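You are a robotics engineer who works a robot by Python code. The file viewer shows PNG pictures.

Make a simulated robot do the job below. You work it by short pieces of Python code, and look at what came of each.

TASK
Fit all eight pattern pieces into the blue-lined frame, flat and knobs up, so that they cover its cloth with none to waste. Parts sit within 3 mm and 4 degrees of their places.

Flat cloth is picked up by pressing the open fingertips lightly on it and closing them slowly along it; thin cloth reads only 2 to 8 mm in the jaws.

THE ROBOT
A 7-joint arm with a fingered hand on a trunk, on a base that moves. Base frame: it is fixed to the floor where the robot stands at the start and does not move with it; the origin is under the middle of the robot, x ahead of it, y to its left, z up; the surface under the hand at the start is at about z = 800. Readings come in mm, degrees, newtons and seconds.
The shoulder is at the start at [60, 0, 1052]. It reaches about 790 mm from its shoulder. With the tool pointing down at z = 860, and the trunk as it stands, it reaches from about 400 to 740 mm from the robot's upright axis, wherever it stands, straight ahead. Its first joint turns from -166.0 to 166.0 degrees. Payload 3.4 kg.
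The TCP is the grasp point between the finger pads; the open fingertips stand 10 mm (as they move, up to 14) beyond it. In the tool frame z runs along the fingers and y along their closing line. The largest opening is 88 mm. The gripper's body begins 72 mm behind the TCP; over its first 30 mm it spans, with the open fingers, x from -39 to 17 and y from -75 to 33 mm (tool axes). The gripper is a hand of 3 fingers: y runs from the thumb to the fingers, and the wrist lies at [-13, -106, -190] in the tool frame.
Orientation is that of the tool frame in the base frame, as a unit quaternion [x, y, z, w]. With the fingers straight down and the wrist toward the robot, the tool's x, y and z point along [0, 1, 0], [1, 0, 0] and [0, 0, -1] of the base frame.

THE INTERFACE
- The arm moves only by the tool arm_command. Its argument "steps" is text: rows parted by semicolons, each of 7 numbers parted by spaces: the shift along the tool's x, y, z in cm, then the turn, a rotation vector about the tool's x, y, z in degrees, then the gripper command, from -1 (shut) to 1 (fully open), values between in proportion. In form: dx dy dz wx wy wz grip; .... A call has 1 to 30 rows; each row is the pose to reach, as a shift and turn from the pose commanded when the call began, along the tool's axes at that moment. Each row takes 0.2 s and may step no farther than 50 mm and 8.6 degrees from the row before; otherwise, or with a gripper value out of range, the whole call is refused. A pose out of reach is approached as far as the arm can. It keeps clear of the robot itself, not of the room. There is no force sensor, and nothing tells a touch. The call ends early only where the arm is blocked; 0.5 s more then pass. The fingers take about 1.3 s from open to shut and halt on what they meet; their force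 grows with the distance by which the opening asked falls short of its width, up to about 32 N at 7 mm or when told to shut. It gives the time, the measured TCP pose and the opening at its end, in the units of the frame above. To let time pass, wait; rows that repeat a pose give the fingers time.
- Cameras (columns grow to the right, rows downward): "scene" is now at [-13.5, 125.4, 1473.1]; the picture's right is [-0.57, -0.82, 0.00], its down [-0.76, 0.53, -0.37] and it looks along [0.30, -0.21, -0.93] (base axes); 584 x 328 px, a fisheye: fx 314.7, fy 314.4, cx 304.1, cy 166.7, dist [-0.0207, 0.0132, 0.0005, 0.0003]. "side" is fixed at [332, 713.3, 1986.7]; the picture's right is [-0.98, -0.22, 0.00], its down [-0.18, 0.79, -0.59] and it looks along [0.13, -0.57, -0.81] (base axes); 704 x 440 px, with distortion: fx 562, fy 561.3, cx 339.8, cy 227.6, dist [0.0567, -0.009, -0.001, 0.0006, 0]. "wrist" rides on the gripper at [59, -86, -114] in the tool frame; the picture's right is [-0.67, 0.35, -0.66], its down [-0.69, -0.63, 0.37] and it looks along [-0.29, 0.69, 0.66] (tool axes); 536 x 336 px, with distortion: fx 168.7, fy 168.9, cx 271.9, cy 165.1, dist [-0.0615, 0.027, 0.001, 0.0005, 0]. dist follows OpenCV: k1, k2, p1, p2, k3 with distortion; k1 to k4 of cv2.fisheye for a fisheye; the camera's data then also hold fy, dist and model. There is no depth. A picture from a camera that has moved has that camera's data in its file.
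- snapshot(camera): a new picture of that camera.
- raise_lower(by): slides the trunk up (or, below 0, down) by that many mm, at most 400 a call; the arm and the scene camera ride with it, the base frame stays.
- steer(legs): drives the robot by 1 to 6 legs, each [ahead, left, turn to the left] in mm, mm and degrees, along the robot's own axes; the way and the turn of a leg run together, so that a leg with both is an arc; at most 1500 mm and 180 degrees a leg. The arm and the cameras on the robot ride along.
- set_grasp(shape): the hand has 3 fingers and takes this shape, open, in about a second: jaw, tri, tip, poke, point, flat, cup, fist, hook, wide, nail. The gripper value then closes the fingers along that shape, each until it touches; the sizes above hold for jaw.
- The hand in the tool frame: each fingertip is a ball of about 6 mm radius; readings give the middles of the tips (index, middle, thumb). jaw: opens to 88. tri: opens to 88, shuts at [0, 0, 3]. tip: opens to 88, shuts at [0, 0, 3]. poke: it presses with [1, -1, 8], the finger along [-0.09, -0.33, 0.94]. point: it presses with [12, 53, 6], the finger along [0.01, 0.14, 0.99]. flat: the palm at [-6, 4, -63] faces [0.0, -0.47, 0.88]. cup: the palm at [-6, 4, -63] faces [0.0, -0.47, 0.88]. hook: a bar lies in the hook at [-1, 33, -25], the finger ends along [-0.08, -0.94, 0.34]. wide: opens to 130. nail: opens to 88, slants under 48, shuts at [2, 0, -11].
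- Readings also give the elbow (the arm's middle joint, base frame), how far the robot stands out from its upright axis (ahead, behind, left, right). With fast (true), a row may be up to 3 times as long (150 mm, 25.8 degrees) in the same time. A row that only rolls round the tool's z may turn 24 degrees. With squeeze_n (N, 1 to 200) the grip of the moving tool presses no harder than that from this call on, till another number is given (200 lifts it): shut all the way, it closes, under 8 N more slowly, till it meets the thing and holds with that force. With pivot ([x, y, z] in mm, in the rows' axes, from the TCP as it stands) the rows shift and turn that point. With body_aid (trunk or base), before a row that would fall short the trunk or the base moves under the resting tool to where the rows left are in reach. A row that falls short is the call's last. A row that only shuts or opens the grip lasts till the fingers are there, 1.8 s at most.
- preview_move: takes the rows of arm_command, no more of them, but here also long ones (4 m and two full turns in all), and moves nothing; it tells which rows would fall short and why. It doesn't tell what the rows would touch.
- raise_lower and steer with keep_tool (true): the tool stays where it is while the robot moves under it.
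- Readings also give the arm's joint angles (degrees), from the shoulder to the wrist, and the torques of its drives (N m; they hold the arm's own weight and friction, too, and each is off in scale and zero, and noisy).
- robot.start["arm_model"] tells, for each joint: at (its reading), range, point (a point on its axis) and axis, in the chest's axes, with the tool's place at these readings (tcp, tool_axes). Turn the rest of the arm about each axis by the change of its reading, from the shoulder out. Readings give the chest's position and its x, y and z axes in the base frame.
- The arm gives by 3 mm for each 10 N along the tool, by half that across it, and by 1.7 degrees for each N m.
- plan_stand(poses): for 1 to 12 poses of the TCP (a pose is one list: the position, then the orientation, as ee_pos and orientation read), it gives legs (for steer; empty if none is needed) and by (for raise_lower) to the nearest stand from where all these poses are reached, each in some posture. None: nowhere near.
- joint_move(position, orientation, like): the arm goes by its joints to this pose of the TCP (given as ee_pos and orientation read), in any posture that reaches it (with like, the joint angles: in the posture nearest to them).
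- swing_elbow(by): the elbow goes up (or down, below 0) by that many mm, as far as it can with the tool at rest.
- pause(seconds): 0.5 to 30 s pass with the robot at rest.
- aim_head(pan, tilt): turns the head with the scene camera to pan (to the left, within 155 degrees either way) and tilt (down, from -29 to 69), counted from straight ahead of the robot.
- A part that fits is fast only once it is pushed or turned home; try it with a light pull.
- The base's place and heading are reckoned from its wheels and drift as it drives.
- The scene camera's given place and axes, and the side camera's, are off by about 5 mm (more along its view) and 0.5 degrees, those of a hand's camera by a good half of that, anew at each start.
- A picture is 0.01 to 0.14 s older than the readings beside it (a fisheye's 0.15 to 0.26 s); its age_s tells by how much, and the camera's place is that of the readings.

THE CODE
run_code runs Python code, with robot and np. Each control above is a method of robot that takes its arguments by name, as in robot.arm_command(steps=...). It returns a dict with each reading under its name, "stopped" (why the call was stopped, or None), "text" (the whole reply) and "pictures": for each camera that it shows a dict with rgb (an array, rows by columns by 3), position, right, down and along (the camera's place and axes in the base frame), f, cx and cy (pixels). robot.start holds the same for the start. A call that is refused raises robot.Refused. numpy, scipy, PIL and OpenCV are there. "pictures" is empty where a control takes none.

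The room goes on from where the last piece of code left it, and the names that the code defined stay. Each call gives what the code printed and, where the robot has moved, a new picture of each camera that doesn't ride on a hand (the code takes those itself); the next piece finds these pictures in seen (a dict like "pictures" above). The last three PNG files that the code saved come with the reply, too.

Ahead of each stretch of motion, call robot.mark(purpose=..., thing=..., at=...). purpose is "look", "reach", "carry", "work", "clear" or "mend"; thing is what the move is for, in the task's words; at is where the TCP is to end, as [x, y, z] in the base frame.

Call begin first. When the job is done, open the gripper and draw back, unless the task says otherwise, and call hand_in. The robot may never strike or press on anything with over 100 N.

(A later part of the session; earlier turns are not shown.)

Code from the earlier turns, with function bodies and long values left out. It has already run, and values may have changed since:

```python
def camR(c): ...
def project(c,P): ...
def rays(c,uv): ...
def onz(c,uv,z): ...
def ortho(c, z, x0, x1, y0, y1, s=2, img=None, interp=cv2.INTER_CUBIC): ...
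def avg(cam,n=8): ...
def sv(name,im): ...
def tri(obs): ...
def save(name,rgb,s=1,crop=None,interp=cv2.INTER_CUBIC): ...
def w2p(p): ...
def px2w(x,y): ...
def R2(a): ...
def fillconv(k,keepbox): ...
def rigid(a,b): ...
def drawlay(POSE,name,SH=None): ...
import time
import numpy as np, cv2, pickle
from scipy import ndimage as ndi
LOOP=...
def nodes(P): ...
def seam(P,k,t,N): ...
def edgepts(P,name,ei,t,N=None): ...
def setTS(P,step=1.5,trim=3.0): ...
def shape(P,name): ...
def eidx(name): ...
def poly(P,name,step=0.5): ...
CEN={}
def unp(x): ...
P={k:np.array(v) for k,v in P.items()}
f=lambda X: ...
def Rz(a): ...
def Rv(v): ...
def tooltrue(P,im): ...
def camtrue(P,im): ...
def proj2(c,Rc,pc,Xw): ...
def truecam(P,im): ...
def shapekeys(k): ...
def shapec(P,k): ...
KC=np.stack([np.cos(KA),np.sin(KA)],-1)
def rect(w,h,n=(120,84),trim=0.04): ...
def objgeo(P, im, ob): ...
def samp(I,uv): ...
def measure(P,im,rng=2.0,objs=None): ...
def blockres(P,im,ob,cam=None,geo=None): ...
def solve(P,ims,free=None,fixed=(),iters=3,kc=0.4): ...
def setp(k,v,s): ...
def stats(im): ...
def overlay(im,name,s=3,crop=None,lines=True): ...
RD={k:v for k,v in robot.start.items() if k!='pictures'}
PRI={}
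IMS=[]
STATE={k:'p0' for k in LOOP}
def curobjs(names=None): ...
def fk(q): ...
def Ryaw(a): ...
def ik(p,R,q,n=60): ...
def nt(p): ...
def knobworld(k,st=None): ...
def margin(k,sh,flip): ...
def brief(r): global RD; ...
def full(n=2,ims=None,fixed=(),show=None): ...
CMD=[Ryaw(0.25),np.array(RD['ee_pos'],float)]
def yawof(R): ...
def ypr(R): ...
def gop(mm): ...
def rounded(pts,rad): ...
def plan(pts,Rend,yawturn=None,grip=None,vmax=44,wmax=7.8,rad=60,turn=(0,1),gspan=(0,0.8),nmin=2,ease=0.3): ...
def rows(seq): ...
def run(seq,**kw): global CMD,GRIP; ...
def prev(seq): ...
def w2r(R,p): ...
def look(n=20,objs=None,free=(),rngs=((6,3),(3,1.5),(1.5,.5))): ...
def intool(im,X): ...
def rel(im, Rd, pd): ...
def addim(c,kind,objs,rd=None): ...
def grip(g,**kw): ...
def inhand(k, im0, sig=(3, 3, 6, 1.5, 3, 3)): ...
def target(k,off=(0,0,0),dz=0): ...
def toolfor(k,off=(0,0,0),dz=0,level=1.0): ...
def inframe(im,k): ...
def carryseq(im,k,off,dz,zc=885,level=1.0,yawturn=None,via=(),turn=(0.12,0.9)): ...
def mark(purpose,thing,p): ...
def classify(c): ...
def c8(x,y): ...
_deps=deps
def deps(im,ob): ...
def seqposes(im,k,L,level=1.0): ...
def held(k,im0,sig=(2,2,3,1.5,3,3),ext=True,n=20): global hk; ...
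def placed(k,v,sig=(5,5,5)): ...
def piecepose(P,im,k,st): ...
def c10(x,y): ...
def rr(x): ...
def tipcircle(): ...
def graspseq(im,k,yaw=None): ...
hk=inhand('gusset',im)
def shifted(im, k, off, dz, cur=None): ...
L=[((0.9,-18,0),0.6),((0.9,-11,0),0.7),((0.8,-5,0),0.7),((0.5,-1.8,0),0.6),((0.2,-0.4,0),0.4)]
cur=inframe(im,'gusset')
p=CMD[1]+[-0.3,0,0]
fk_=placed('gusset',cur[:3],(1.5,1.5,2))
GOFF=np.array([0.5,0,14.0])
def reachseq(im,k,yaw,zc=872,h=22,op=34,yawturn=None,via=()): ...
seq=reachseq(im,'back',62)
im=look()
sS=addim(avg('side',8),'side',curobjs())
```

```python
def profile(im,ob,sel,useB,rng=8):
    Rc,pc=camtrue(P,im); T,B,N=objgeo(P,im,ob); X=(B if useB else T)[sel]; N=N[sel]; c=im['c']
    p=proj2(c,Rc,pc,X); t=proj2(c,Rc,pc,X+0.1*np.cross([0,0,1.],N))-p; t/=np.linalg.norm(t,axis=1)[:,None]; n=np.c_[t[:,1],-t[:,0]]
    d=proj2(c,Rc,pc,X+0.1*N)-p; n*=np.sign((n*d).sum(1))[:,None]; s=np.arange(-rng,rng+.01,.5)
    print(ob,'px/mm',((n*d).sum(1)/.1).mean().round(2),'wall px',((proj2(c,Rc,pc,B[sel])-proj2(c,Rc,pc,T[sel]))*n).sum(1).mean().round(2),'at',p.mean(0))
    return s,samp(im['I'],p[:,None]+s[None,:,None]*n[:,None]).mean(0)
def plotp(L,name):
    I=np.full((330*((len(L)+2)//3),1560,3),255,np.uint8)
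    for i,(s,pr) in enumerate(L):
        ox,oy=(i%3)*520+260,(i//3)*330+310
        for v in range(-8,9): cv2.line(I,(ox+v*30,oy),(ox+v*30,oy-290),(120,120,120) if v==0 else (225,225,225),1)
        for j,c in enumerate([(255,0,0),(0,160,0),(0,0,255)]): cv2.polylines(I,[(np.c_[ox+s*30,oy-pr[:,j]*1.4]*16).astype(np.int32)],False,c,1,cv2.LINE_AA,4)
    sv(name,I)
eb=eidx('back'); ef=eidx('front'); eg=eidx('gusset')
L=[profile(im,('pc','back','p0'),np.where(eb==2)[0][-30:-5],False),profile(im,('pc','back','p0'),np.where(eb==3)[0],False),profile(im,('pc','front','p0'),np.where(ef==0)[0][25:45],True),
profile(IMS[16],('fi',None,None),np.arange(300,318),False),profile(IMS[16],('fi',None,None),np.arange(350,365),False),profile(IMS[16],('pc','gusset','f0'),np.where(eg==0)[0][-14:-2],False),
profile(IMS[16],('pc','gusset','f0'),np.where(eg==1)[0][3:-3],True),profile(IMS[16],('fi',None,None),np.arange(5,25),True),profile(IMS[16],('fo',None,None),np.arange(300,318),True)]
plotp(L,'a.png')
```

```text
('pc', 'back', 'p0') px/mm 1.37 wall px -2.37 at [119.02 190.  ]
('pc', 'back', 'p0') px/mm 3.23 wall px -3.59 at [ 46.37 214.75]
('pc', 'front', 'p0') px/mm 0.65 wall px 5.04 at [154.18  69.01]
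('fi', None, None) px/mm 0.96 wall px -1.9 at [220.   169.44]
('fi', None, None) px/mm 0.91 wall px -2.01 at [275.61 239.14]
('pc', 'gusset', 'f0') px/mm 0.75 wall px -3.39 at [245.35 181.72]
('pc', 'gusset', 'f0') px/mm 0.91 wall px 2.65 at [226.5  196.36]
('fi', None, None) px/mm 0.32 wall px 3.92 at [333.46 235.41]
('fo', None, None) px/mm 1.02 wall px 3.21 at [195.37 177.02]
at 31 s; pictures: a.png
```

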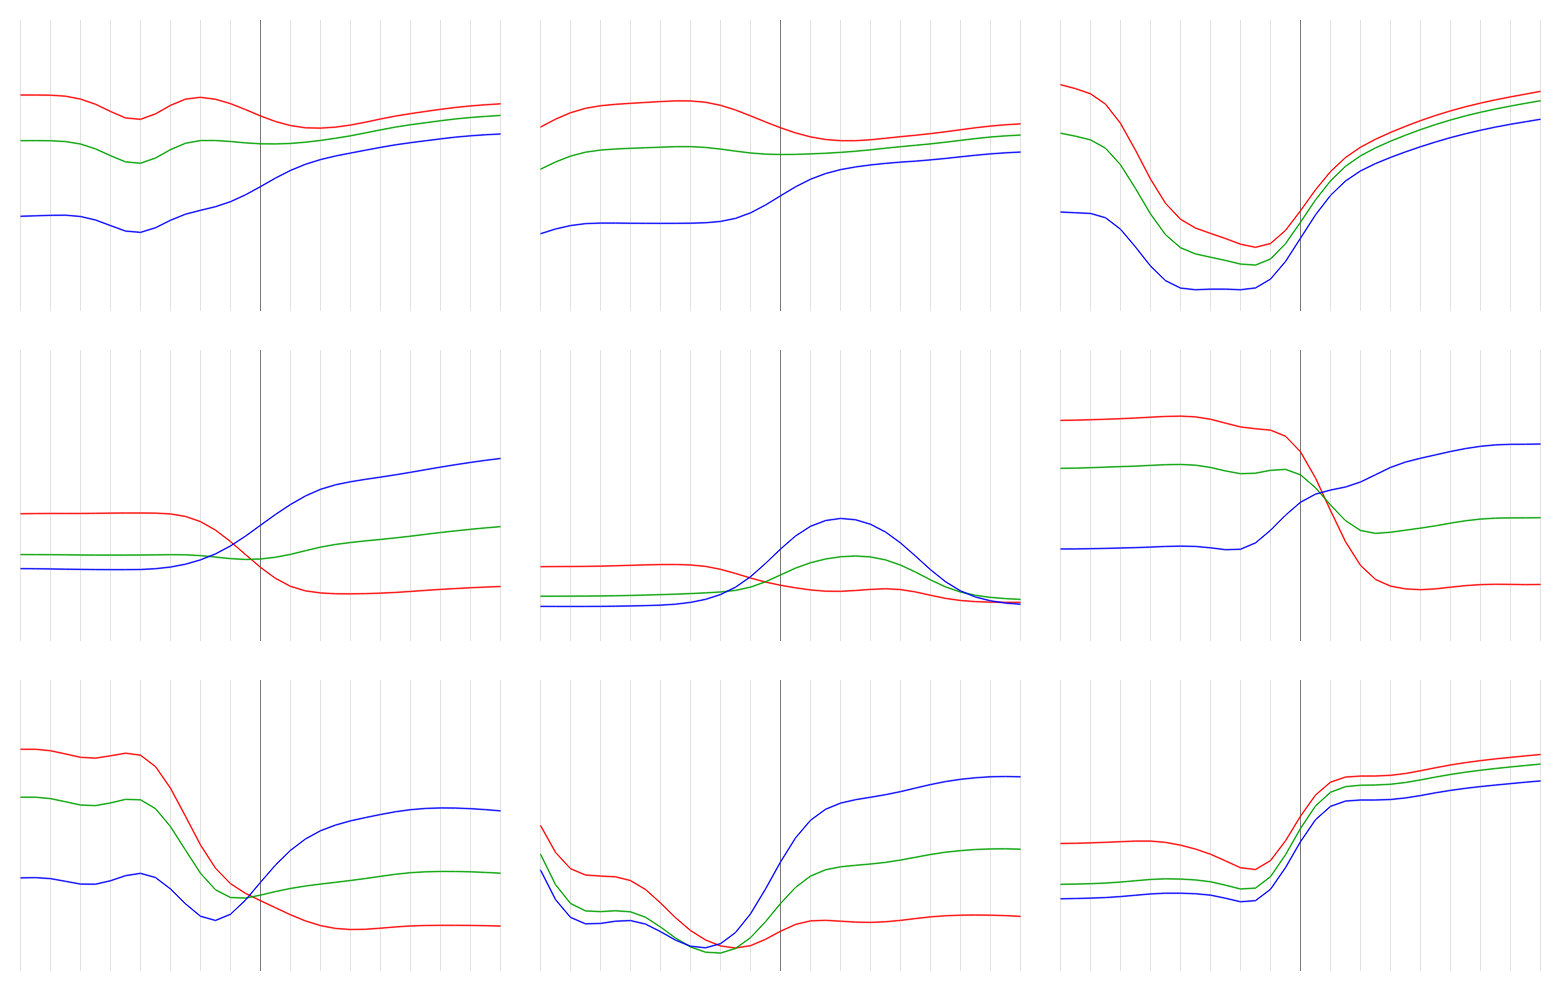

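```python
YM=np.array([[.299,.587,.114],[.5,-.4187,-.0813],[-.1687,-.3313,.5]])
A=np.array([robot.snapshot(camera='wrist')['pictures']['wrist']['rgb'] for i in range(12)],float)@YM.T; Nn=A-A.mean(0)
for ch in range(3):
    n=Nn[:,20:140,340:500,ch]; print(ch,'sd',n.std().round(2),'by col parity',[n[:,:,j::4].std().round(2) for j in range(4)],'corr x',[np.corrcoef(n[:,:,j:-4+j:4].ravel(),n[:,:,j+1:(j-3) or None:4].ravel())[0,1].round(2) for j in range(4)],'corr y',[np.corrcoef(n[:,j:-4+j:4].ravel(),n[:,j+1:(j-3) or None:4].ravel())[0,1].round(2) for j in range(4)])
# luma vs chroma edge positions on clean two-colour edges
res=[]
for i in IMS:
    if i['kind']!='wrist': continue
    Y=i['rgb']@YM.T; Yc=np.stack([ndi.spline_filter(Y[...,j],3) for j in range(3)],-1)
    gx=ndi.gaussian_filter(Y[...,0],1,order=(0,1)); gy=ndi.gaussian_filter(Y[...,0],1,order=(1,0)); mg=np.hypot(gx,gy)
    E=cv2.Canny(ndi.gaussian_filter(Y[...,0],.7).astype(np.uint8),60,90)>0; E[:8]=E[-8:]=0; E[:,:8]=E[:,-8:]=0
    yy,xx=np.where(E); n=np.c_[gx[yy,xx],gy[yy,xx]]/mg[yy,xx,None]; s=np.arange(-6,6.01,.25); pr=samp(Yc,np.c_[xx,yy][:,None]+s[None,:,None]*n[:,None])
    lo=pr[:,:9].mean(1); hi=pr[:,-9:].mean(1); d=hi-lo; fl=np.maximum(np.ptp(pr[:,:9],axis=1),np.ptp(pr[:,-9:],axis=1))
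    for ch in (1,2):
        ok=(abs(d[:,0])>30)&(abs(d[:,ch])>12)&(fl[:,0]<.08*abs(d[:,0]))&(fl[:,ch]<.1*abs(d[:,ch]))
        u=(pr[ok]-lo[ok,None])/d[ok,None]; ok2=(u[:,:,0].min(1)>-.1)&(u[:,:,0].max(1)<1.1); pos=-(u[:,8:-8].mean(1)-.5)*8.25
        sl=np.gradient(u,.25,axis=1).max(1)
        res+=list(np.c_[xx[ok],yy[ok],n[ok],pos[:,ch]-pos[:,0],np.full(ok.sum(),ch),.399/sl[:,0],.399/sl[:,ch]][ok2])
res=np.array(res)
for ch in (1,2):
    r=res[res[:,5]==ch]; Aq=np.c_[r[:,2],r[:,3],((r[:,0]-272)*r[:,2]+(r[:,1]-165)*r[:,3])/200,np.ones(len(r))]
    c=np.linalg.lstsq(Aq,r[:,4],rcond=None)[0]; print(ch,len(r),'shift x,y,radial,const',c,'rms',(Aq@c-r[:,4]).std().round(2),'sigma Y,C',np.median(r[:,6:8],axis=0))
```

```text
0 sd 9.83 by col parity [np.float64(9.83), np.float64(9.83), np.float64(9.83), np.float64(9.83)] corr x [np.float64(1.0), np.float64(1.0), np.float64(1.0), np.float64(1.0)] corr y [np.float64(1.0), np.float64(1.0), np.float64(1.0), np.float64(1.0)]
1 sd 0.37 by col parity [np.float64(0.37), np.float64(0.37), np.float64(0.37), np.float64(0.37)] corr x [np.float64(0.65), np.float64(0.65), np.float64(0.64), np.float64(0.65)] corr y [np.float64(0.65), np.float64(0.64), np.float64(0.65), np.float64(0.65)]
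2 sd 0.41 by col parity [np.float64(0.41), np.float64(0.41), np.float64(0.41), np.float64(0.4)] corr x [np.float64(0.74), np.float64(0.74), np.float64(0.74), np.float64(0.74)] corr y [np.float64(0.74), np.float64(0.74), np.float64(0.74), np.float64(0.74)]
1 3591 shift x,y,radial,const [-0.06  0.    0.2  -0.16] rms 0.47 sigma Y,C [0.93 1.42]
2 1896 shift x,y,radial,const [-0.04  0.15 -0.09 -0.12] rms 0.45 sigma Y,C [0.91 1.44]
at 31 s; pictures: none, as the robot has not moved
```

```python
src3=r'''
from scipy.special import ndtr
YMi=np.linalg.inv(YM); SIGC=(0.85,1.35,1.35)
def objgeo(P,im,ob):
    ty,k,st=ob
    if ty in('fo','fi'):
        F=P[im['fr']]; R=Rz(F[2]); p=np.array([F[0],F[1],P['zt'][0]]); w,h=P['WH']/2; fd=P['fd']
        if ty=='fo': X,N=rect(w+fd[0],h+fd[0]); zb=0; o=P['fb'][1]
        else: X,N=rect(w,h); N=-N; zb=fd[2]; o=P['fb'][0]
        T=np.c_[X-o*N,np.full(len(X),fd[1])]; B=np.c_[X,np.full(len(X),zb)]; N=np.c_[N,np.zeros(len(N))]
    else:
        R,p=piecepose(P,im,k,st)
        if ty=='pc':
            X,N=shapec(P,k); X=X-CEN[k]; T=np.c_[X,np.zeros(len(X))]; N=np.c_[N,np.zeros(len(N))]; B=T-[0,0,P['th'][0]]-N*P['pb'][0]
        else:
            r0,r1,h=P['knob']; c=P['kn_'+k]-CEN[k]
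            T=np.c_[c+r1*KC,np.full(40,h)]; B=np.c_[c+r0*KC,np.zeros(40)]; N=np.c_[KC,np.full(40,-(r1-r0)/h)]
    return T@R.T+p,B@R.T+p,N@R.T
def deps(im,ob):
    D=_deps(im,ob)+(['pb'] if ob[0]=='pc' else ['fb'] if ob[0]!='kn' else [])
    if 'tim' in im and (ob[2] or ' ')[0]=='h': D+=['im%d'%im['tim']['id']]
    return D
HAND=np.zeros((336,536),np.uint8)
cv2.fillPoly(HAND,[(np.array([[1608,445],[1440,450],[1230,535],[1080,430],[975,400],[860,445],[805,500],[780,540],[775,575],[750,600],[730,650],[735,695],[800,725],[870,725],[960,680],[1020,650],[1060,720],[1130,800],[1140,900],[1190,1008],[1608,1008]])/3).astype(np.int32)],1)
def tfit(Y,s,sT,sB,sL,cand):
    # Y: n,m,3 profiles (YCrCb) at s (n,m); steps at sT,sB (+cand); line at sL
    n=len(Y); S=s[:,None,:]-cand[None,:,None]; SSE=0; CO=[]
    wall=(sB-sT)[:,None,None]
    for ch in range(3):
        sg=SIGC[ch]
        if ch<2:
            a=ndtr((S-sT[:,None,None])/sg); x=(S-sB[:,None,None])/sg; b=ndtr(x); ramp=sg*(x*b+np.exp(-x*x/2)*.3989)
            line=np.exp(-((S-sL[:,None,None])/sg)**2/2)
            A=np.stack([1-a,a-b,b,ramp,line],-1); AtA=np.einsum('ncmi,ncmj->ncij',A,A)
            Rg=np.zeros((5,5)); v=np.array([-.5,1,0,0,0]); Rg+=np.outer(v,v)*(2/(25 if ch==0 else 10))**2*4; Rg[3,3]+=(2/(6 if ch==0 else 2))**2*4; Rg[4,4]+=(2/(8 if ch==0 else 1.5))**2*4; Rg+=1e-4*np.eye(5)
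            Hi=np.linalg.inv(AtA+Rg)
        Atb=np.einsum('ncmi,nm->nci',A,Y[...,ch]); c=np.einsum('ncij,ncj->nci',Hi,Atb)
        SSE=SSE+((Y[...,ch]**2).sum(1)[:,None]-(c*Atb).sum(2))*(1 if ch==0 else 1.5); CO.append(c)
    j=SSE.argmin(1); inner=(j>0)&(j<len(cand)-1); j=np.clip(j,1,len(cand)-2); r=np.arange(n); a,b,e=SSE[r,j-1],SSE[r,j],SSE[r,j+1]; h=cand[1]-cand[0]
    cur=np.maximum(a-2*b+e,1e-6); off=cand[j]+h*0.5*(a-e)/cur
    co=np.stack([c[r,j] for c in CO],-1)@YMi.T
    return off,inner,np.sqrt(np.maximum(b,0)/s.shape[1]),cur/h/h/2,co
if 'measure0' not in globals(): measure0=measure
def measure(P,im,rng=2.0,objs=None):
    if im['kind']!='wrist' or rng>2: 
        measure0(P,im,rng,objs); im['tmpl']=False; return
    c=im['c']; Rc,pc=camtrue(P,im); I=im['I']; Hh,Ww=I.shape[:2]
    for ob in (objs or im['objs']):
        T,B,N=objgeo(P,im,ob); face=((pc-T)*N).sum(1)>0; tg=np.cross([0,0,1.],N); out=[]
        pT=proj2(c,Rc,pc,T); pB=proj2(c,Rc,pc,B); kn=ob[0]=='kn'
        X=np.where((face&kn)[:,None],B,T); p0=np.where((face&kn)[:,None],pB,pT)
        t=proj2(c,Rc,pc,X+0.1*tg)-p0; sc=np.linalg.norm(t,axis=1)/0.1; t/=np.maximum(np.linalg.norm(t,axis=1),1e-9)[:,None]; n=np.c_[t[:,1],-t[:,0]]
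        d=proj2(c,Rc,pc,X+0.1*N*[1,1,0])-p0; n*=np.sign((n*d).sum(1))[:,None]; pxmm=(n*d).sum(1)/0.1
        ww=np.maximum(((pB-pT)*n).sum(1),0)*(not kn)
        for mode in ('top','bot'):
            p=p0 if mode=='top' else pB
            ok=(p[:,0]>5)&(p[:,0]<Ww-6)&(p[:,1]>5)&(p[:,1]<Hh-6)&(((X-pc)@Rc[2])>20)&(pxmm>0.2)&(ww<14)
            q=np.clip(np.nan_to_num(p),0,[Ww-1,Hh-1]).astype(int)
            if not kn: ok&=HAND[q[:,1],q[:,0]]==0
            if mode=='bot': ok&=ww>=3.5
            idx=np.where(ok)[0]
            if len(idx)==0: continue
            w_=ww[idx]; joint=w_<3.5; u=np.linspace(0,1,22)
            lo=np.full(len(idx),-3.5); hi=np.where(joint,w_+3.5,3.5 if mode=='bot' else np.minimum(3.5,w_))
            if mode=='bot': lo=-np.minimum(3.5,w_)
            s=lo[:,None]+(hi-lo)[:,None]*u
            pr=sum(samp(I,p[idx,None]+s[...,None]*n[idx,None]+o*t[idx,None]) for o in((-0.7,0,0.7)))/3
            sT=np.zeros(len(idx)) if mode=='top' else -w_; sB=sT+w_; sL=sT-(3.2*pxmm[idx] if ob[0]=='pc' else 50)
            off,inner,rms,cur,co=tfit(pr@YM.T,s,sT,sB,sL,np.arange(-rng-.25,rng+.26,.25))
            # colours well inside and outside
            ci=classify(samp(I,p[idx]+(sT+off-2.5)[:,None]*n[idx])); cob=samp(I,p[idx]+(sB+off+3)[:,None]*n[idx]); co_=classify(cob)
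            if kn: good=ci['br']&co_['y']
            elif ob[0]=='pc':
                if ob[2][0]=='p': good=ci['y']&co_['t']
                else: good=ci['y']&(co_['b']|(co_['t']&(ob[2][0]=='h'))|(co_['br']&((w_<0.3)|(mode=='top')&~joint|(ob[2][0]=='h'))))
            elif ob[0]=='fo': good=ci['br']&co_['t']&((mode=='bot')|(w_<0.3))
            else: good=ci['br']&co_['b']
            sig=np.maximum(rms,1.0)*2.5/np.sqrt(cur)
            good&=inner&(sig<0.45); i2=idx[good]
            w=np.sqrt(np.minimum(1,sc[i2]*(1.5 if ob[0]=='pc' else 2.6 if not kn else 1.2)/2.0))*0.25/np.hypot(0.2,sig[good])*np.sqrt(np.clip(pxmm[i2]/0.7,0.2,1))*(0.6 if ob[0]=='fo' else 1)*np.where((w_[good]>0.3)&(w_[good]<2),0.6,1)
            out.append((i2,(face[i2] if kn else np.full(len(i2),mode=='bot')),n[i2],p[i2]+off[good,None]*n[i2],w,np.full(len(i2),not kn),pxmm[i2]))
        if out and sum(len(o[0]) for o in out)>3: im['M'][ob]=[np.concatenate([o[i] for o in out]) for i in range(7)]
        else: im['M'].pop(ob,None)
'''
exec(src3)
setp('fb',[0,0.5],1); setp('pb',[0],0.5); setp('bias_wrist',[0,0],0.08)
for i in IMS:
    if i['kind']!='wrist': i['w']=0.08
IMS[10]['objs']=[o for o in IMS[10]['objs'] if o[1]!='gusset']; IMS[10]['M']={}
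USE=[i for i in IMS if i['kind']=='wrist' or i['id'] in (0,1,3,4)]
SHOW=['zt','th','pb','fd','fb','WH','gap','knob','he','bias_wrist','bias_side','fr0','st1']
t0=time.time(); sd=full(4,USE,show=SHOW); print(time.time()-t0)
for i in USE:
    if i['kind']=='wrist': print(i['id'],P['im%d'%i['id']],stats(i))
print(P[fk_],inframe(IMS[18],'gusset') )
overlay(im,'a.png',3); overlay(IMS[16],'b.png',3)
```

```text
zt [798.56] [0.52]
th [7.21] [0.06]
pb [-0.23] [0.03]
fd [14.88 18.98 12.3 ] [0.3  0.18 0.26]
fb [ 0.38 -0.4 ] [0.29 0.16]
WH [318.85 219.5 ] [0.75 0.68]
gap [0.82 0.12] [0.14 0.3 ]
knob [ 6.8   8.18 17.22] [0.24 0.12 0.27]
he [ 2.79 -1.57 -2.95 -0.01 -0.12  0.18] [0.43 0.43 0.29 0.05 0.04 0.12]
bias_wrist [-0.01 -0.12] [0.04 0.04]
bias_side [0.04 0.02] [0.04 0.05]
fr0 [691.79  82.32  89.55] [1.12 1.23 0.13]
st1 [-1.65 -1.   -0.2 ] [1.12 1.26 0.11]
25.2461199760437
2 [ 0.39 -0.07 -0.46 -0.02  0.06  0.02] {'fo.None': (267, 0.26, 0.39), 'fi.None': (246, -0.08, 0.16), 'pc.back': (174, 0.01, 0.11), 'pc.front': (339, 0.01, 0.12), 'kn.front': (39, 0.03, 0.15), 'pc.sleeve': (123, 0.14, 0.21), 'kn.sleeve': (37, -0.12, 0.19), 'pc.yoke': (21, -0.05, 0.1)}
5 [-0.55 -0.24  0.12 -0.18  0.09  0.06] {'fo.None': (109, 0.01, 0.05), 'fi.None': (190, -0.0, 0.05), 'pc.back': (207, 0.21, 0.31), 'kn.back': (39, -0.11, 0.21), 'pc.gusset': (87, -0.08, 0.17), 'kn.gusset': (4, 0.21, 0.31), 'pc.facing': (216, 0.06, 0.18), 'kn.facing': (40, 0.05, 0.13), 'pc.hood': (188, 0.14, 0.24), 'kn.hood': (40, 0.17, 0.26), 'pc.cuff': (100, -0.06, 0.12), 'kn.cuff': (14, 0.13, 0.23)}
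6 [ 0.66 -1.49  0.87 -0.    0.05  0.04] {'pc.gusset': (77, 0.0, 0.07), 'kn.gusset': (6, 0.01, 0.25), 'pc.facing': (45, 0.03, 0.15), 'pc.hood': (161, 0.01, 0.1), 'kn.hood': (21, 0.11, 0.16), 'pc.cuff': (113, -0.0, 0.08), 'kn.cuff': (11, 0.02, 0.1)}
7 [-0.49  0.83  0.04  0.09 -0.04 -0.01] {'pc.gusset': (49, 0.03, 0.13), 'pc.facing': (16, -0.02, 0.11), 'pc.hood': (151, -0.0, 0.08), 'kn.hood': (15, -0.03, 0.1), 'pc.cuff': (61, -0.02, 0.16)}
8 [-0.52  0.73 -0.11  0.06 -0.05 -0.01] {'pc.gusset': (45, -0.01, 0.12), 'pc.facing': (16, 0.0, 0.12), 'pc.hood': (150, -0.01, 0.08), 'kn.hood': (15, 0.0, 0.11), 'pc.cuff': (61, -0.02, 0.07)}
9 [ 0.61  0.14  0.65 -0.   -0.04 -0.02] {'pc.gusset': (44, -0.0, 0.12), 'pc.facing': (27, 0.01, 0.14), 'pc.hood': (162, -0.0, 0.07), 'kn.hood': (21, 0.05, 0.23), 'pc.cuff': (59, 0.01, 0.09)}
10 [-0.93 -0.86 -0.67  0.01  0.02 -0.05] {'fo.None': (112, -0.19, 0.29), 'fi.None': (245, 0.04, 0.1), 'pc.front': (248, -0.03, 0.09), 'kn.front': (15, -0.04, 0.1), 'pc.sleeve': (149, -0.03, 0.08), 'pc.yoke': (96, -0.02, 0.16)}
13 [-0.1  -0.19  0.64  0.14 -0.01 -0.04] {'fo.None': (215, -0.03, 0.08), 'fi.None': (181, 0.02, 0.07), 'pc.front': (163, -0.0, 0.14), 'kn.front': (6, 0.1, 0.16), 'pc.sleeve': (97, 0.0, 0.07), 'pc.yoke': (5, 0.88, 1.3)}
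16 [ 0.05  0.29  0.26 -0.01 -0.09  0.01] {'fo.None': (35, -0.14, 0.2), 'fi.None': (216, 0.01, 0.1), 'pc.front': (201, 0.01, 0.09), 'pc.sleeve': (76, -0.01, 0.1), 'pc.gusset': (48, -0.01, 0.06), 'kn.gusset': (4, -0.38, 0.57), 'pc.yoke': (51, 0.03, 0.21)}
17 [ 0.26  1.07 -0.16  0.13 -0.02 -0.03] {'fo.None': (54, -0.21, 0.31), 'fi.None': (195, 0.02, 0.09), 'pc.front': (190, -0.0, 0.13), 'pc.sleeve': (11, -0.02, 0.26), 'pc.gusset': (52, 0.0, 0.07), 'pc.yoke': (9, 0.92, 1.36)}
18 [ 0.32 -0.38 -0.4  -0.03  0.02  0.02] {'fo.None': (122, -0.0, 0.13), 'fi.None': (170, 0.04, 0.12), 'pc.front': (199, -0.0, 0.09), 'pc.sleeve': (65, -0.04, 0.06), 'pc.gusset': (46, -0.01, 0.12), 'pc.yoke': (53, 0.03, 0.28)}
19 [ 0.43  0.1  -0.74  0.01  0.03 -0.02] {'fo.None': (182, 0.02, 0.11), 'fi.None': (152, 0.04, 0.08), 'pc.back': (237, -0.03, 0.11), 'kn.back': (15, -0.18, 0.31), 'pc.front': (199, -0.04, 0.16), 'pc.gusset': (65, -0.03, 0.08), 'pc.facing': (19, 0.1, 0.15), 'pc.hood': (179, 0.0, 0.09), 'kn.hood': (5, 0.27, 0.4)}
[-1.13 -0.82 -0.5 ] [-1.13 -0.82 -0.5   0.   -0.    0.  ]
at 31 s; pictures: a.png, b.png
```

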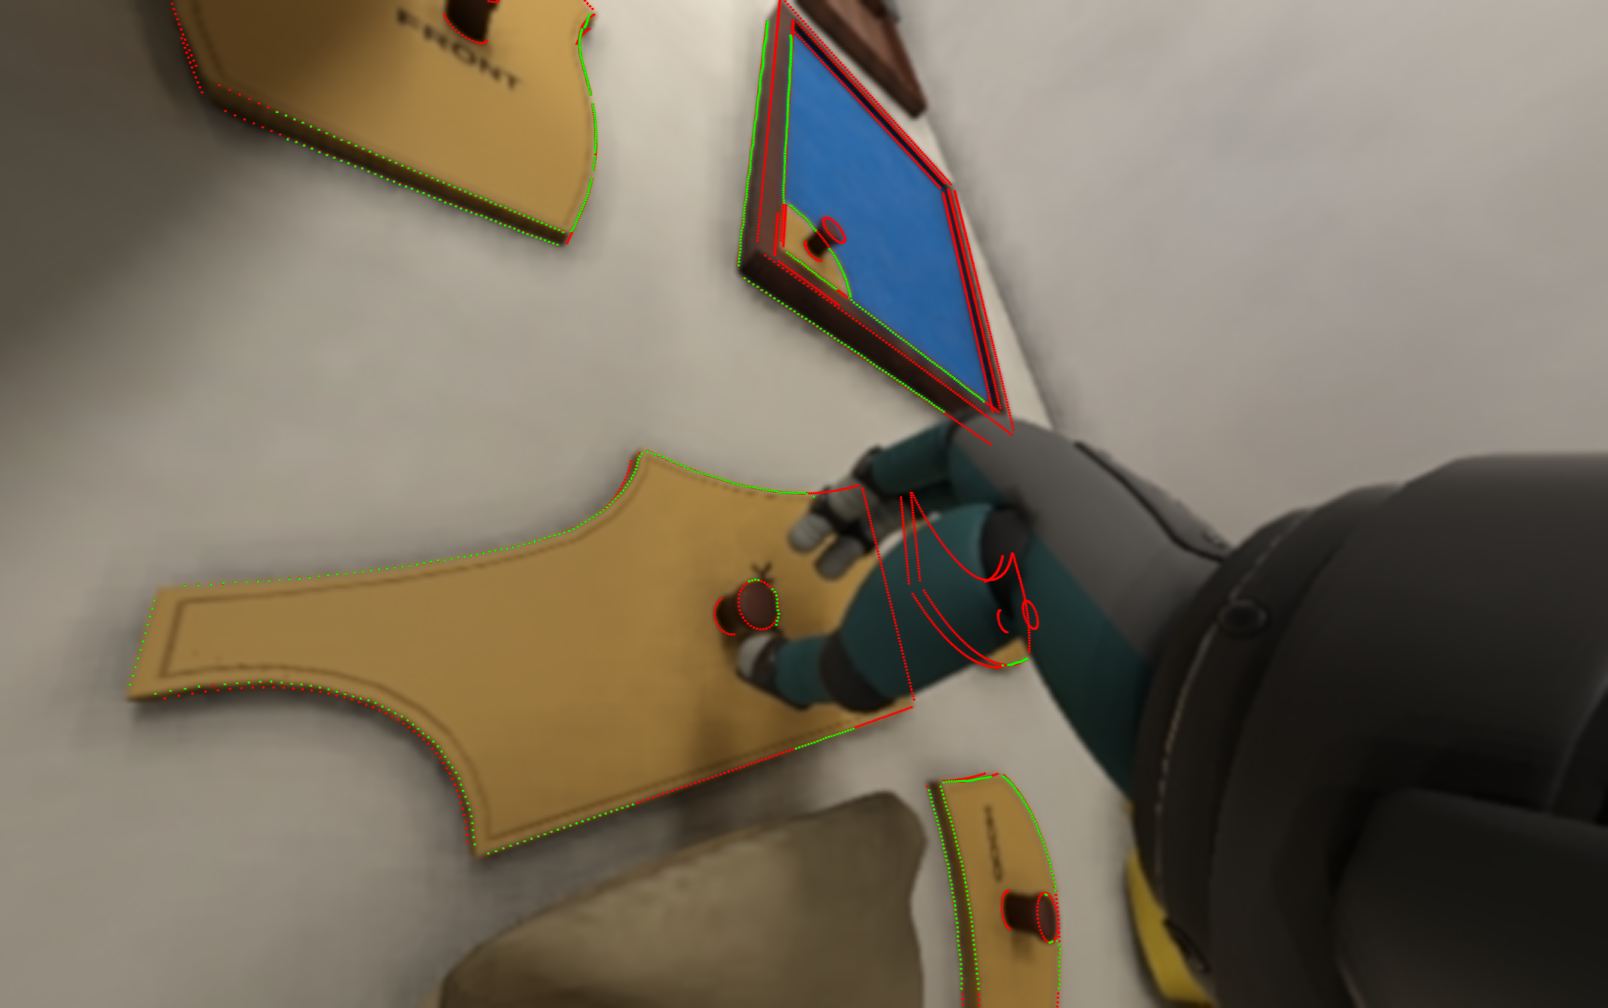

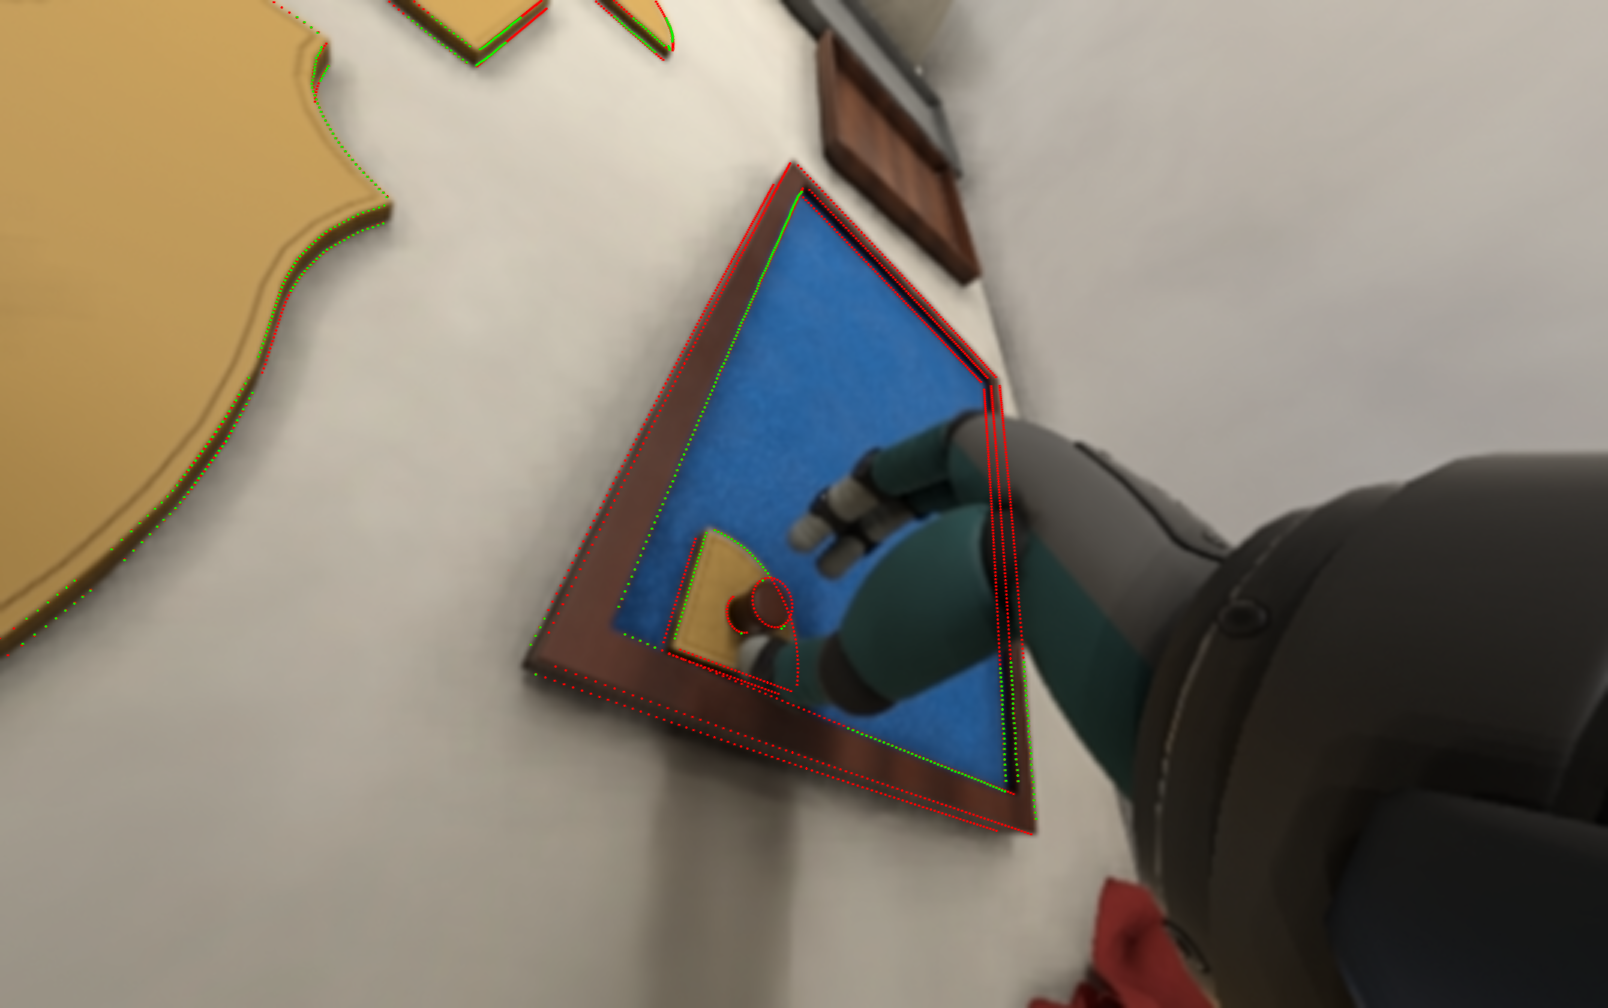

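```python
src3=src3.replace("if mode=='bot': ok&=ww>=3.5","if mode=='bot': ok&=ww>=(3.5 if ob[0]!='fo' else 1.8)").replace("joint=w_<3.5;","joint=(w_<3.5)&(mode=='top');").replace("(pxmm>0.2)","(pxmm>0.12)")
exec(src3)
def classify(c):
    R,G,B=[np.maximum(c[...,i],1) for i in range(3)]
    return dict(y=(B/R<0.56)&(G/R>0.64)&(G/R<0.92)&(R>50), w=(B/R<0.64)&(G/R>0.58)&(G/R<0.95)&(R>22),
      t=(B/R>0.68)&(B/R<1.03)&(G/R>0.84)&(G/R<1.01)&(R>55), b=(B/R>1.5)&(B>16)&(G/B<0.82), br=(G/R<0.84)&(R<150)&(B/G>0.6)|((R<70)&(G<R*1.1)&(B/G>0.5)))
sd=full(3,USE,show=SHOW)
def knobtool(im,k,st=None,h=0):
    R,p=piecepose(P,im,k,st or STATE[k]); return intool(im,R@np.r_[P['kn_'+k]-CEN[k],h]+p)
def circ(T):
    T=np.array(T)[:,:2]; c=np.linalg.solve(2*(T[1:]-T[0]),(T[1:]**2).sum(1)-(T[0]**2).sum()); return c,round(np.linalg.norm(T[0]-c),1)
for j in (9,17,18):
    st=[o[2] for o in IMS[j]['objs'] if o[1]=='gusset'][0]; print(j,st,P[st+'_gusset'],knobtool(IMS[j],'gusset',st,10),circ(IMS[j]['rd']['fingertips']))
print('back knob',knobtool(im,'back'),P[fk_])
for k in LOOP:
    pl=poly(P,k); m=cv2.moments(pl.astype(np.float32)); print(k,round(m['m00']),'centroid-knob',np.array([m['m10'],m['m01']])/m['m00']-P['kn_'+k])
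```

```text
zt [798.54] [0.51]
th [7.19] [0.06]
pb [-0.24] [0.03]
fd [15.   18.89 12.24] [0.3  0.17 0.25]
fb [ 0.4  -0.36] [0.29 0.15]
WH [318.84 219.47] [0.75 0.68]
gap [0.83 0.08] [0.13 0.3 ]
knob [ 6.82  8.17 17.23] [0.24 0.12 0.27]
he [ 2.81 -1.57 -2.95 -0.01 -0.11  0.17] [0.43 0.43 0.29 0.05 0.04 0.12]
bias_wrist [-0.01 -0.14] [0.03 0.04]
bias_side [0.04 0.01] [0.04 0.05]
fr0 [691.85  82.4   89.56] [1.11 1.22 0.13]
st1 [-1.6  -0.99 -0.2 ] [1.12 1.25 0.11]
9 h1 [  0.88  -0.83 -82.38  14.78   0.45  -0.76] [-2.57 -0.05  4.82] (array([-3.4 , -0.74]), np.float64(11.0))
17 h4 [ -0.48  -0.86 -74.61  13.67  -0.58   0.81] [-3.76  0.26  3.63] (array([-4.43, -1.32]), np.float64(11.8))
18 h5 [ -1.4   -1.18 -74.43  13.24  -1.3    1.81] [-4.5   0.47  3.15] (array([-4.84, -1.17]), np.float64(11.5))
back knob [ 1.75 -0.02 36.59] [-1.04 -0.82 -0.5 ]
back 17767 centroid-knob [ 0.18 -0.22]
front 17500 centroid-knob [-0.28 -0.12]
sleeve 7148 centroid-knob [ 0.11 -0.21]
gusset 1830 centroid-knob [-0.26  0.16]
yoke 6688 centroid-knob [-0.07  0.02]
facing 5885 centroid-knob [23.3  -7.94]
hood 7151 centroid-knob [ 0.03 -0.25]
cuff 5065 centroid-knob [-0.61  0.31]
at 31 s; pictures: none, as the robot has not moved
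```

```python
GOFF=np.array([0.4,0.5,14.0])
def downseq(im,k,extra=0.5):
    R,p=tooltrue(P,im); Rd=Ryaw(yawof(R)); pd=knobworld(k)-Rd@GOFF+[0,0,extra]; Rc,pc=rel(im,Rd,pd)
    return plan([pc+[0,0,10],pc],Rc,vmax=10,rad=6,turn=(0,0.7),nmin=3)
run(downseq(im,'back'))
im=look(12); print('knob in tool',knobtool(im,'back'), 'true-cmd',tooltrue(P,im)[1]-CMD[1],'before',tooltrue(P,IMS[19])[1]-IMS[19]['cmd'][1])
overlay(im,'a.png',8,(180,130,340,270))
```

```text
t 31.7 stopped None pos [575.4, -272.7, 820.8] ypr [62.12 -0.03 -0.11] gap 32.4 q [46.5, 35.0, 13.2, 131.0, -121.2, -34.7, 28.0] chest [234.0, -217.1, 1104.1] base [234.7, -220.9, 0.1]
   meas-cmd [ 2.26 -0.84 -0.43] [-0.19 -0.13  0.14] tips [[4.4, 22.3, 2.9], [-9.0, 22.6, 3.8], [-0.2, -23.2, 3.5]]
img 21 corr [ 0.19  0.47  0.22 -0.04 -0.03  0.02] {'fo.None': (251, 0.08, 0.18), 'fi.None': (142, 0.04, 0.14), 'pc.back': (261, -0.03, 0.18), 'kn.back': (6, 0.49, 0.73), 'pc.front': (172, -0.0, 0.15), 'pc.gusset': (65, -0.03, 0.09), 'pc.hood': (116, -0.03, 0.21)}
knob in tool [ 0.27  0.97 14.35] true-cmd [ 0.24 -3.19 -1.16] before [ 0.6  -2.87 -1.  ]
at 32 s; pictures: scene, side, a.png
```

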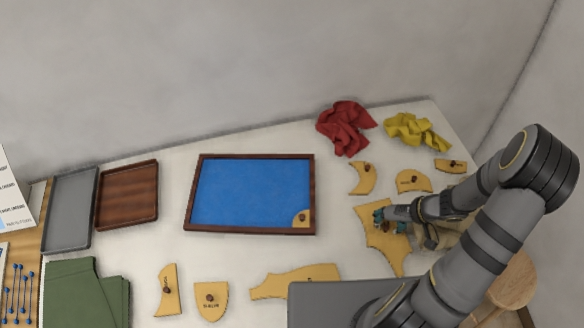

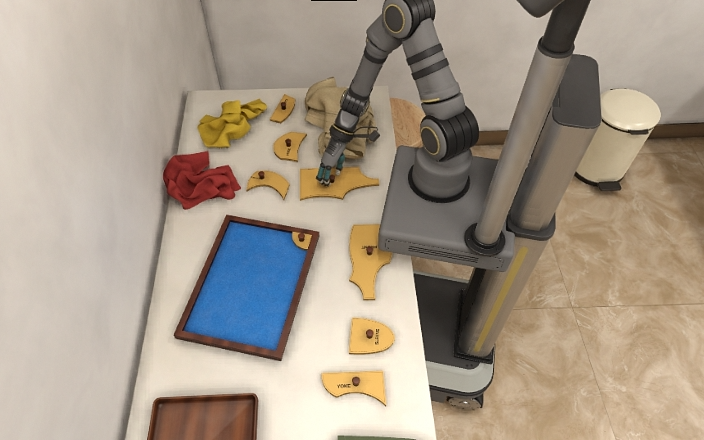

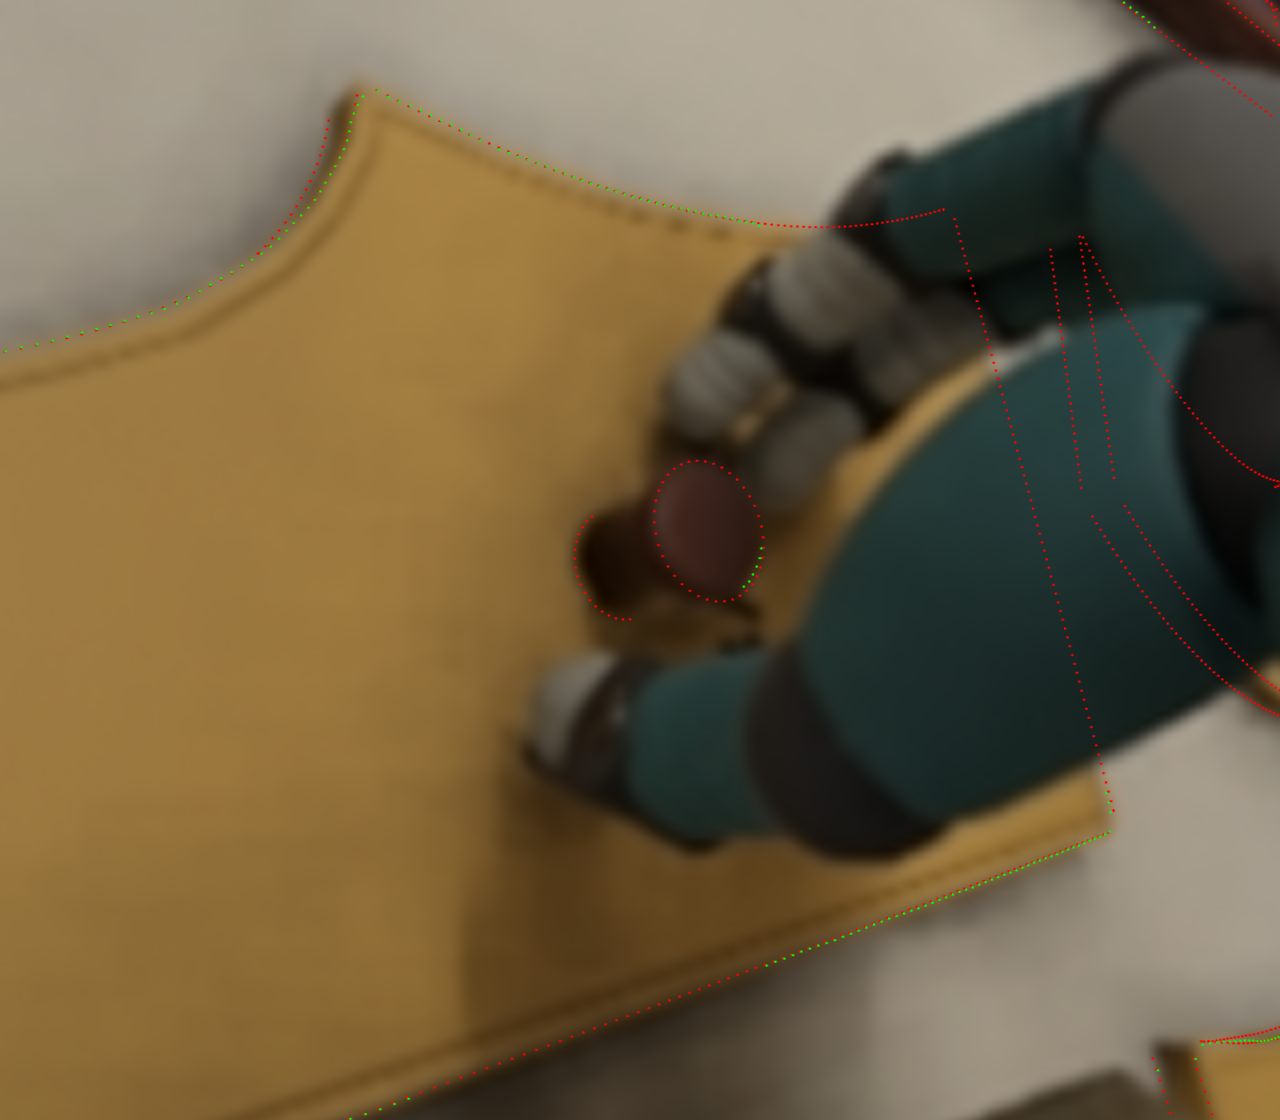

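```python
grip(-1,squeeze_n=5); print(circ(RD['fingertips']))
im=held('back',im,sig=(3,3,3,1,1,1),ext=False,n=12); print('knob in tool',knobtool(im,'back',h=10))
overlay(im,'a.png',3)
```

```text
t 33.5 stopped None pos [575.5, -272.7, 820.6] ypr [62.12 -0.03 -0.11] gap 7.6 q [46.5, 35.0, 13.3, 131.0, -121.1, -34.6, 27.9] chest [234.0, -217.1, 1104.1] base [234.7, -220.9, 0.1]
   meas-cmd [ 2.36 -0.84 -0.63] [-0.19 -0.13  0.14] tips [[4.3, 12.0, 2.8], [-8.9, 9.4, 2.9], [0.1, -10.2, 2.6]]
(array([-0.47,  1.4 ]), np.float64(11.6))
img 22 corr [ 0.34  0.39  0.08 -0.02 -0.03  0.04] {'fo.None': (251, 0.09, 0.17), 'fi.None': (142, -0.01, 0.14), 'pc.back': (298, -0.02, 0.13), 'pc.front': (172, -0.07, 0.16), 'pc.gusset': (65, -0.04, 0.11), 'pc.hood': (114, -0.04, 0.18)}
held [ -2.05  -3.5  -47.14  13.69  -0.07   0.05] in frame [-245.35  134.9    15.25  -11.91   -0.19    0.06]
knob in tool [0.38 1.73 3.7 ]
at 34 s; pictures: scene, side, a.png
```

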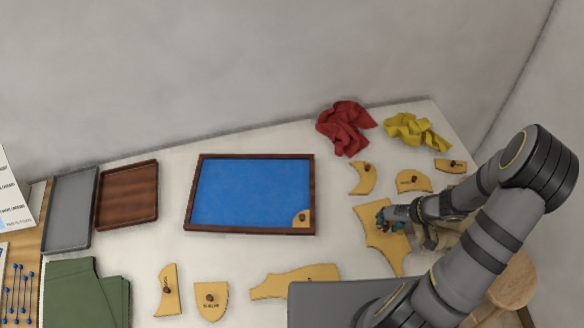

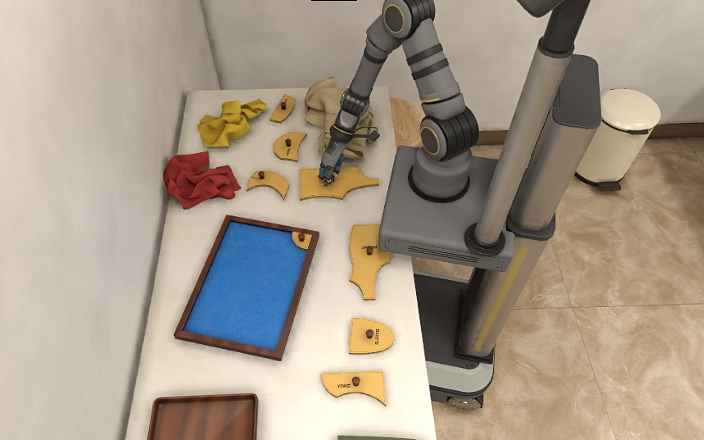

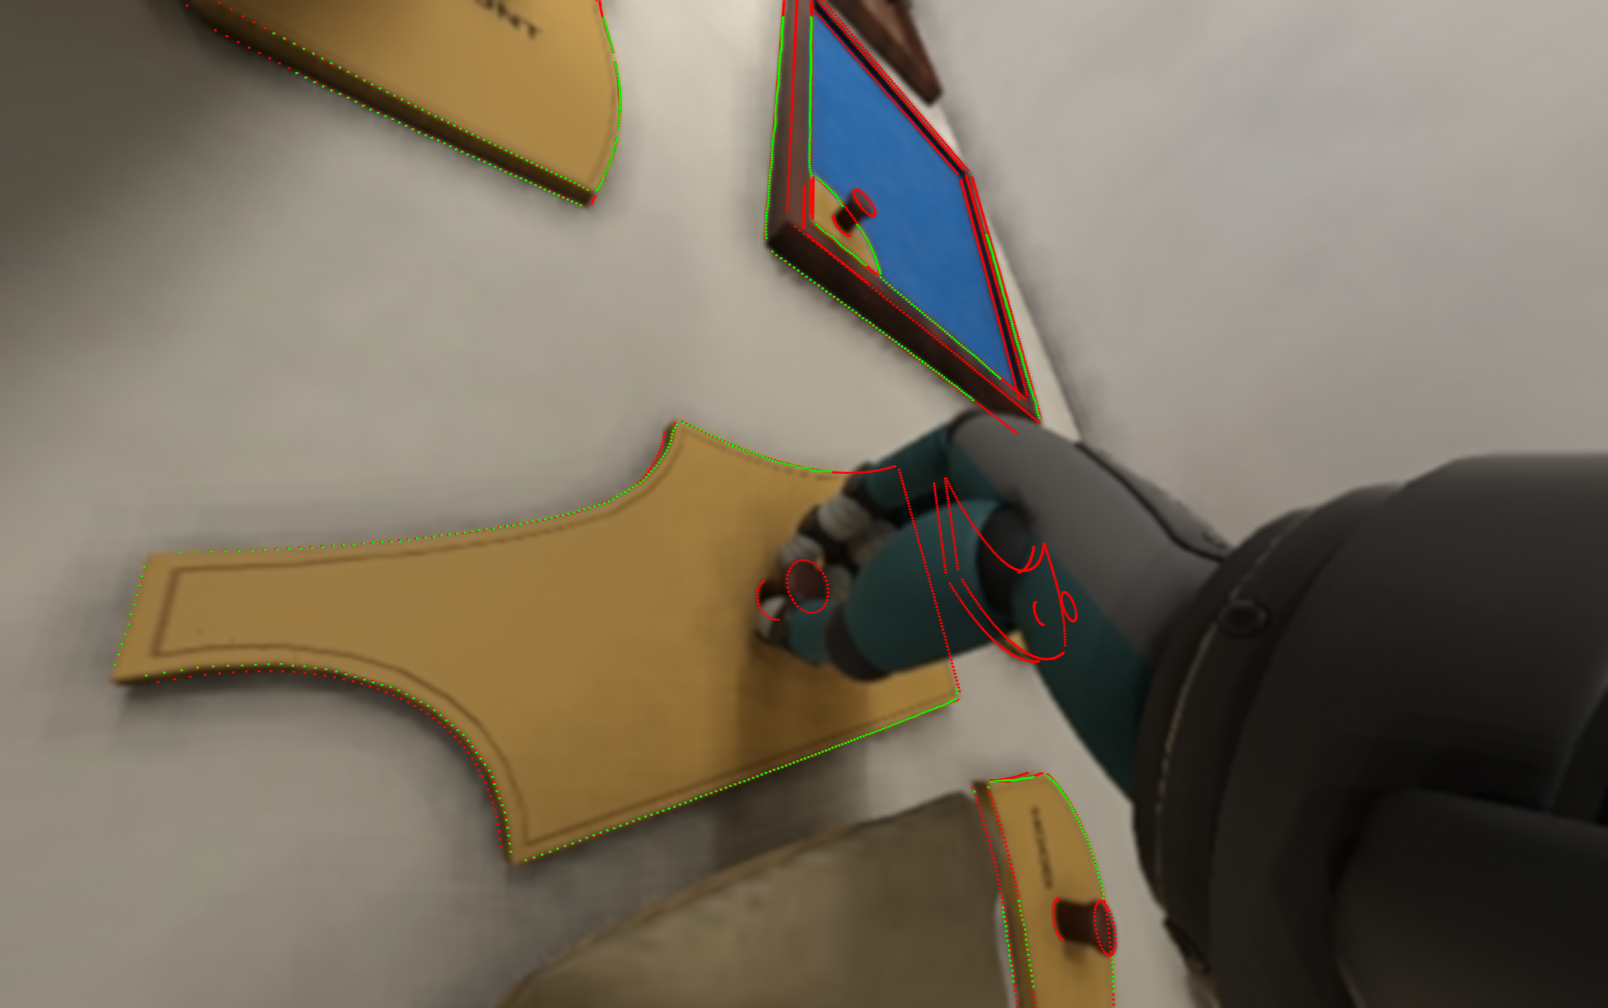

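```python
seq=carryseq(im,'back',(3,0,0),24,zc=888,level=0); prev(seq)
mark('carry','BACK pattern piece',seq[-1][1]-[0,0,24]); run(seq); print(circ(RD['fingertips']))
im=held('back',im,sig=(3,3,3,2,4,4),ext=False); print('knob in tool',knobtool(im,'back',h=10))
overlay(im,'a.png',3); save('b.png',im['rgb']*1.2,3)
```

```text
12 every row is in reach
fingertips at the last pose, as now bent (base frame): [[715.0, -12.0, 853.0], [723.0, -24.0, 853.0], [703.0, -32.0, 853.0]]
t 36.5 stopped None pos [710.4, -24.8, 855.3] ypr [46.82  0.08  0.21] gap 8.5 q [15.8, 42.6, 36.1, 113.7, -101.6, 0.4, 61.2] chest [234.4, -216.6, 1104.2] base [234.7, -220.9, 0.1]
   meas-cmd [ 1.73 -1.67 -1.84] [-0.19  0.15  0.09] tips [[4.3, 12.0, 2.8], [-8.9, 9.4, 2.9], [-0.7, -8.8, 2.4]]
(array([-0.62,  2.18]), np.float64(11.0))
img 23 corr [-0.06 -0.05  0.28 -0.15  0.1   0.19] {'fo.None': (258, -0.04, 0.23), 'fi.None': (212, 0.01, 0.19), 'pc.back': (299, -0.01, 0.11), 'kn.gusset': (20, 0.77, 1.22), 'pc.gusset': (43, 0.1, 0.23)}
held [ -2.29  -3.02 -44.74  12.78   2.24  -1.15] in frame [ 2.23  2.01  2.54 26.49  2.67  0.94]
knob in tool [-0.15  1.55  2.66]
at 36 s; pictures: scene, side, a.png, b.png
```

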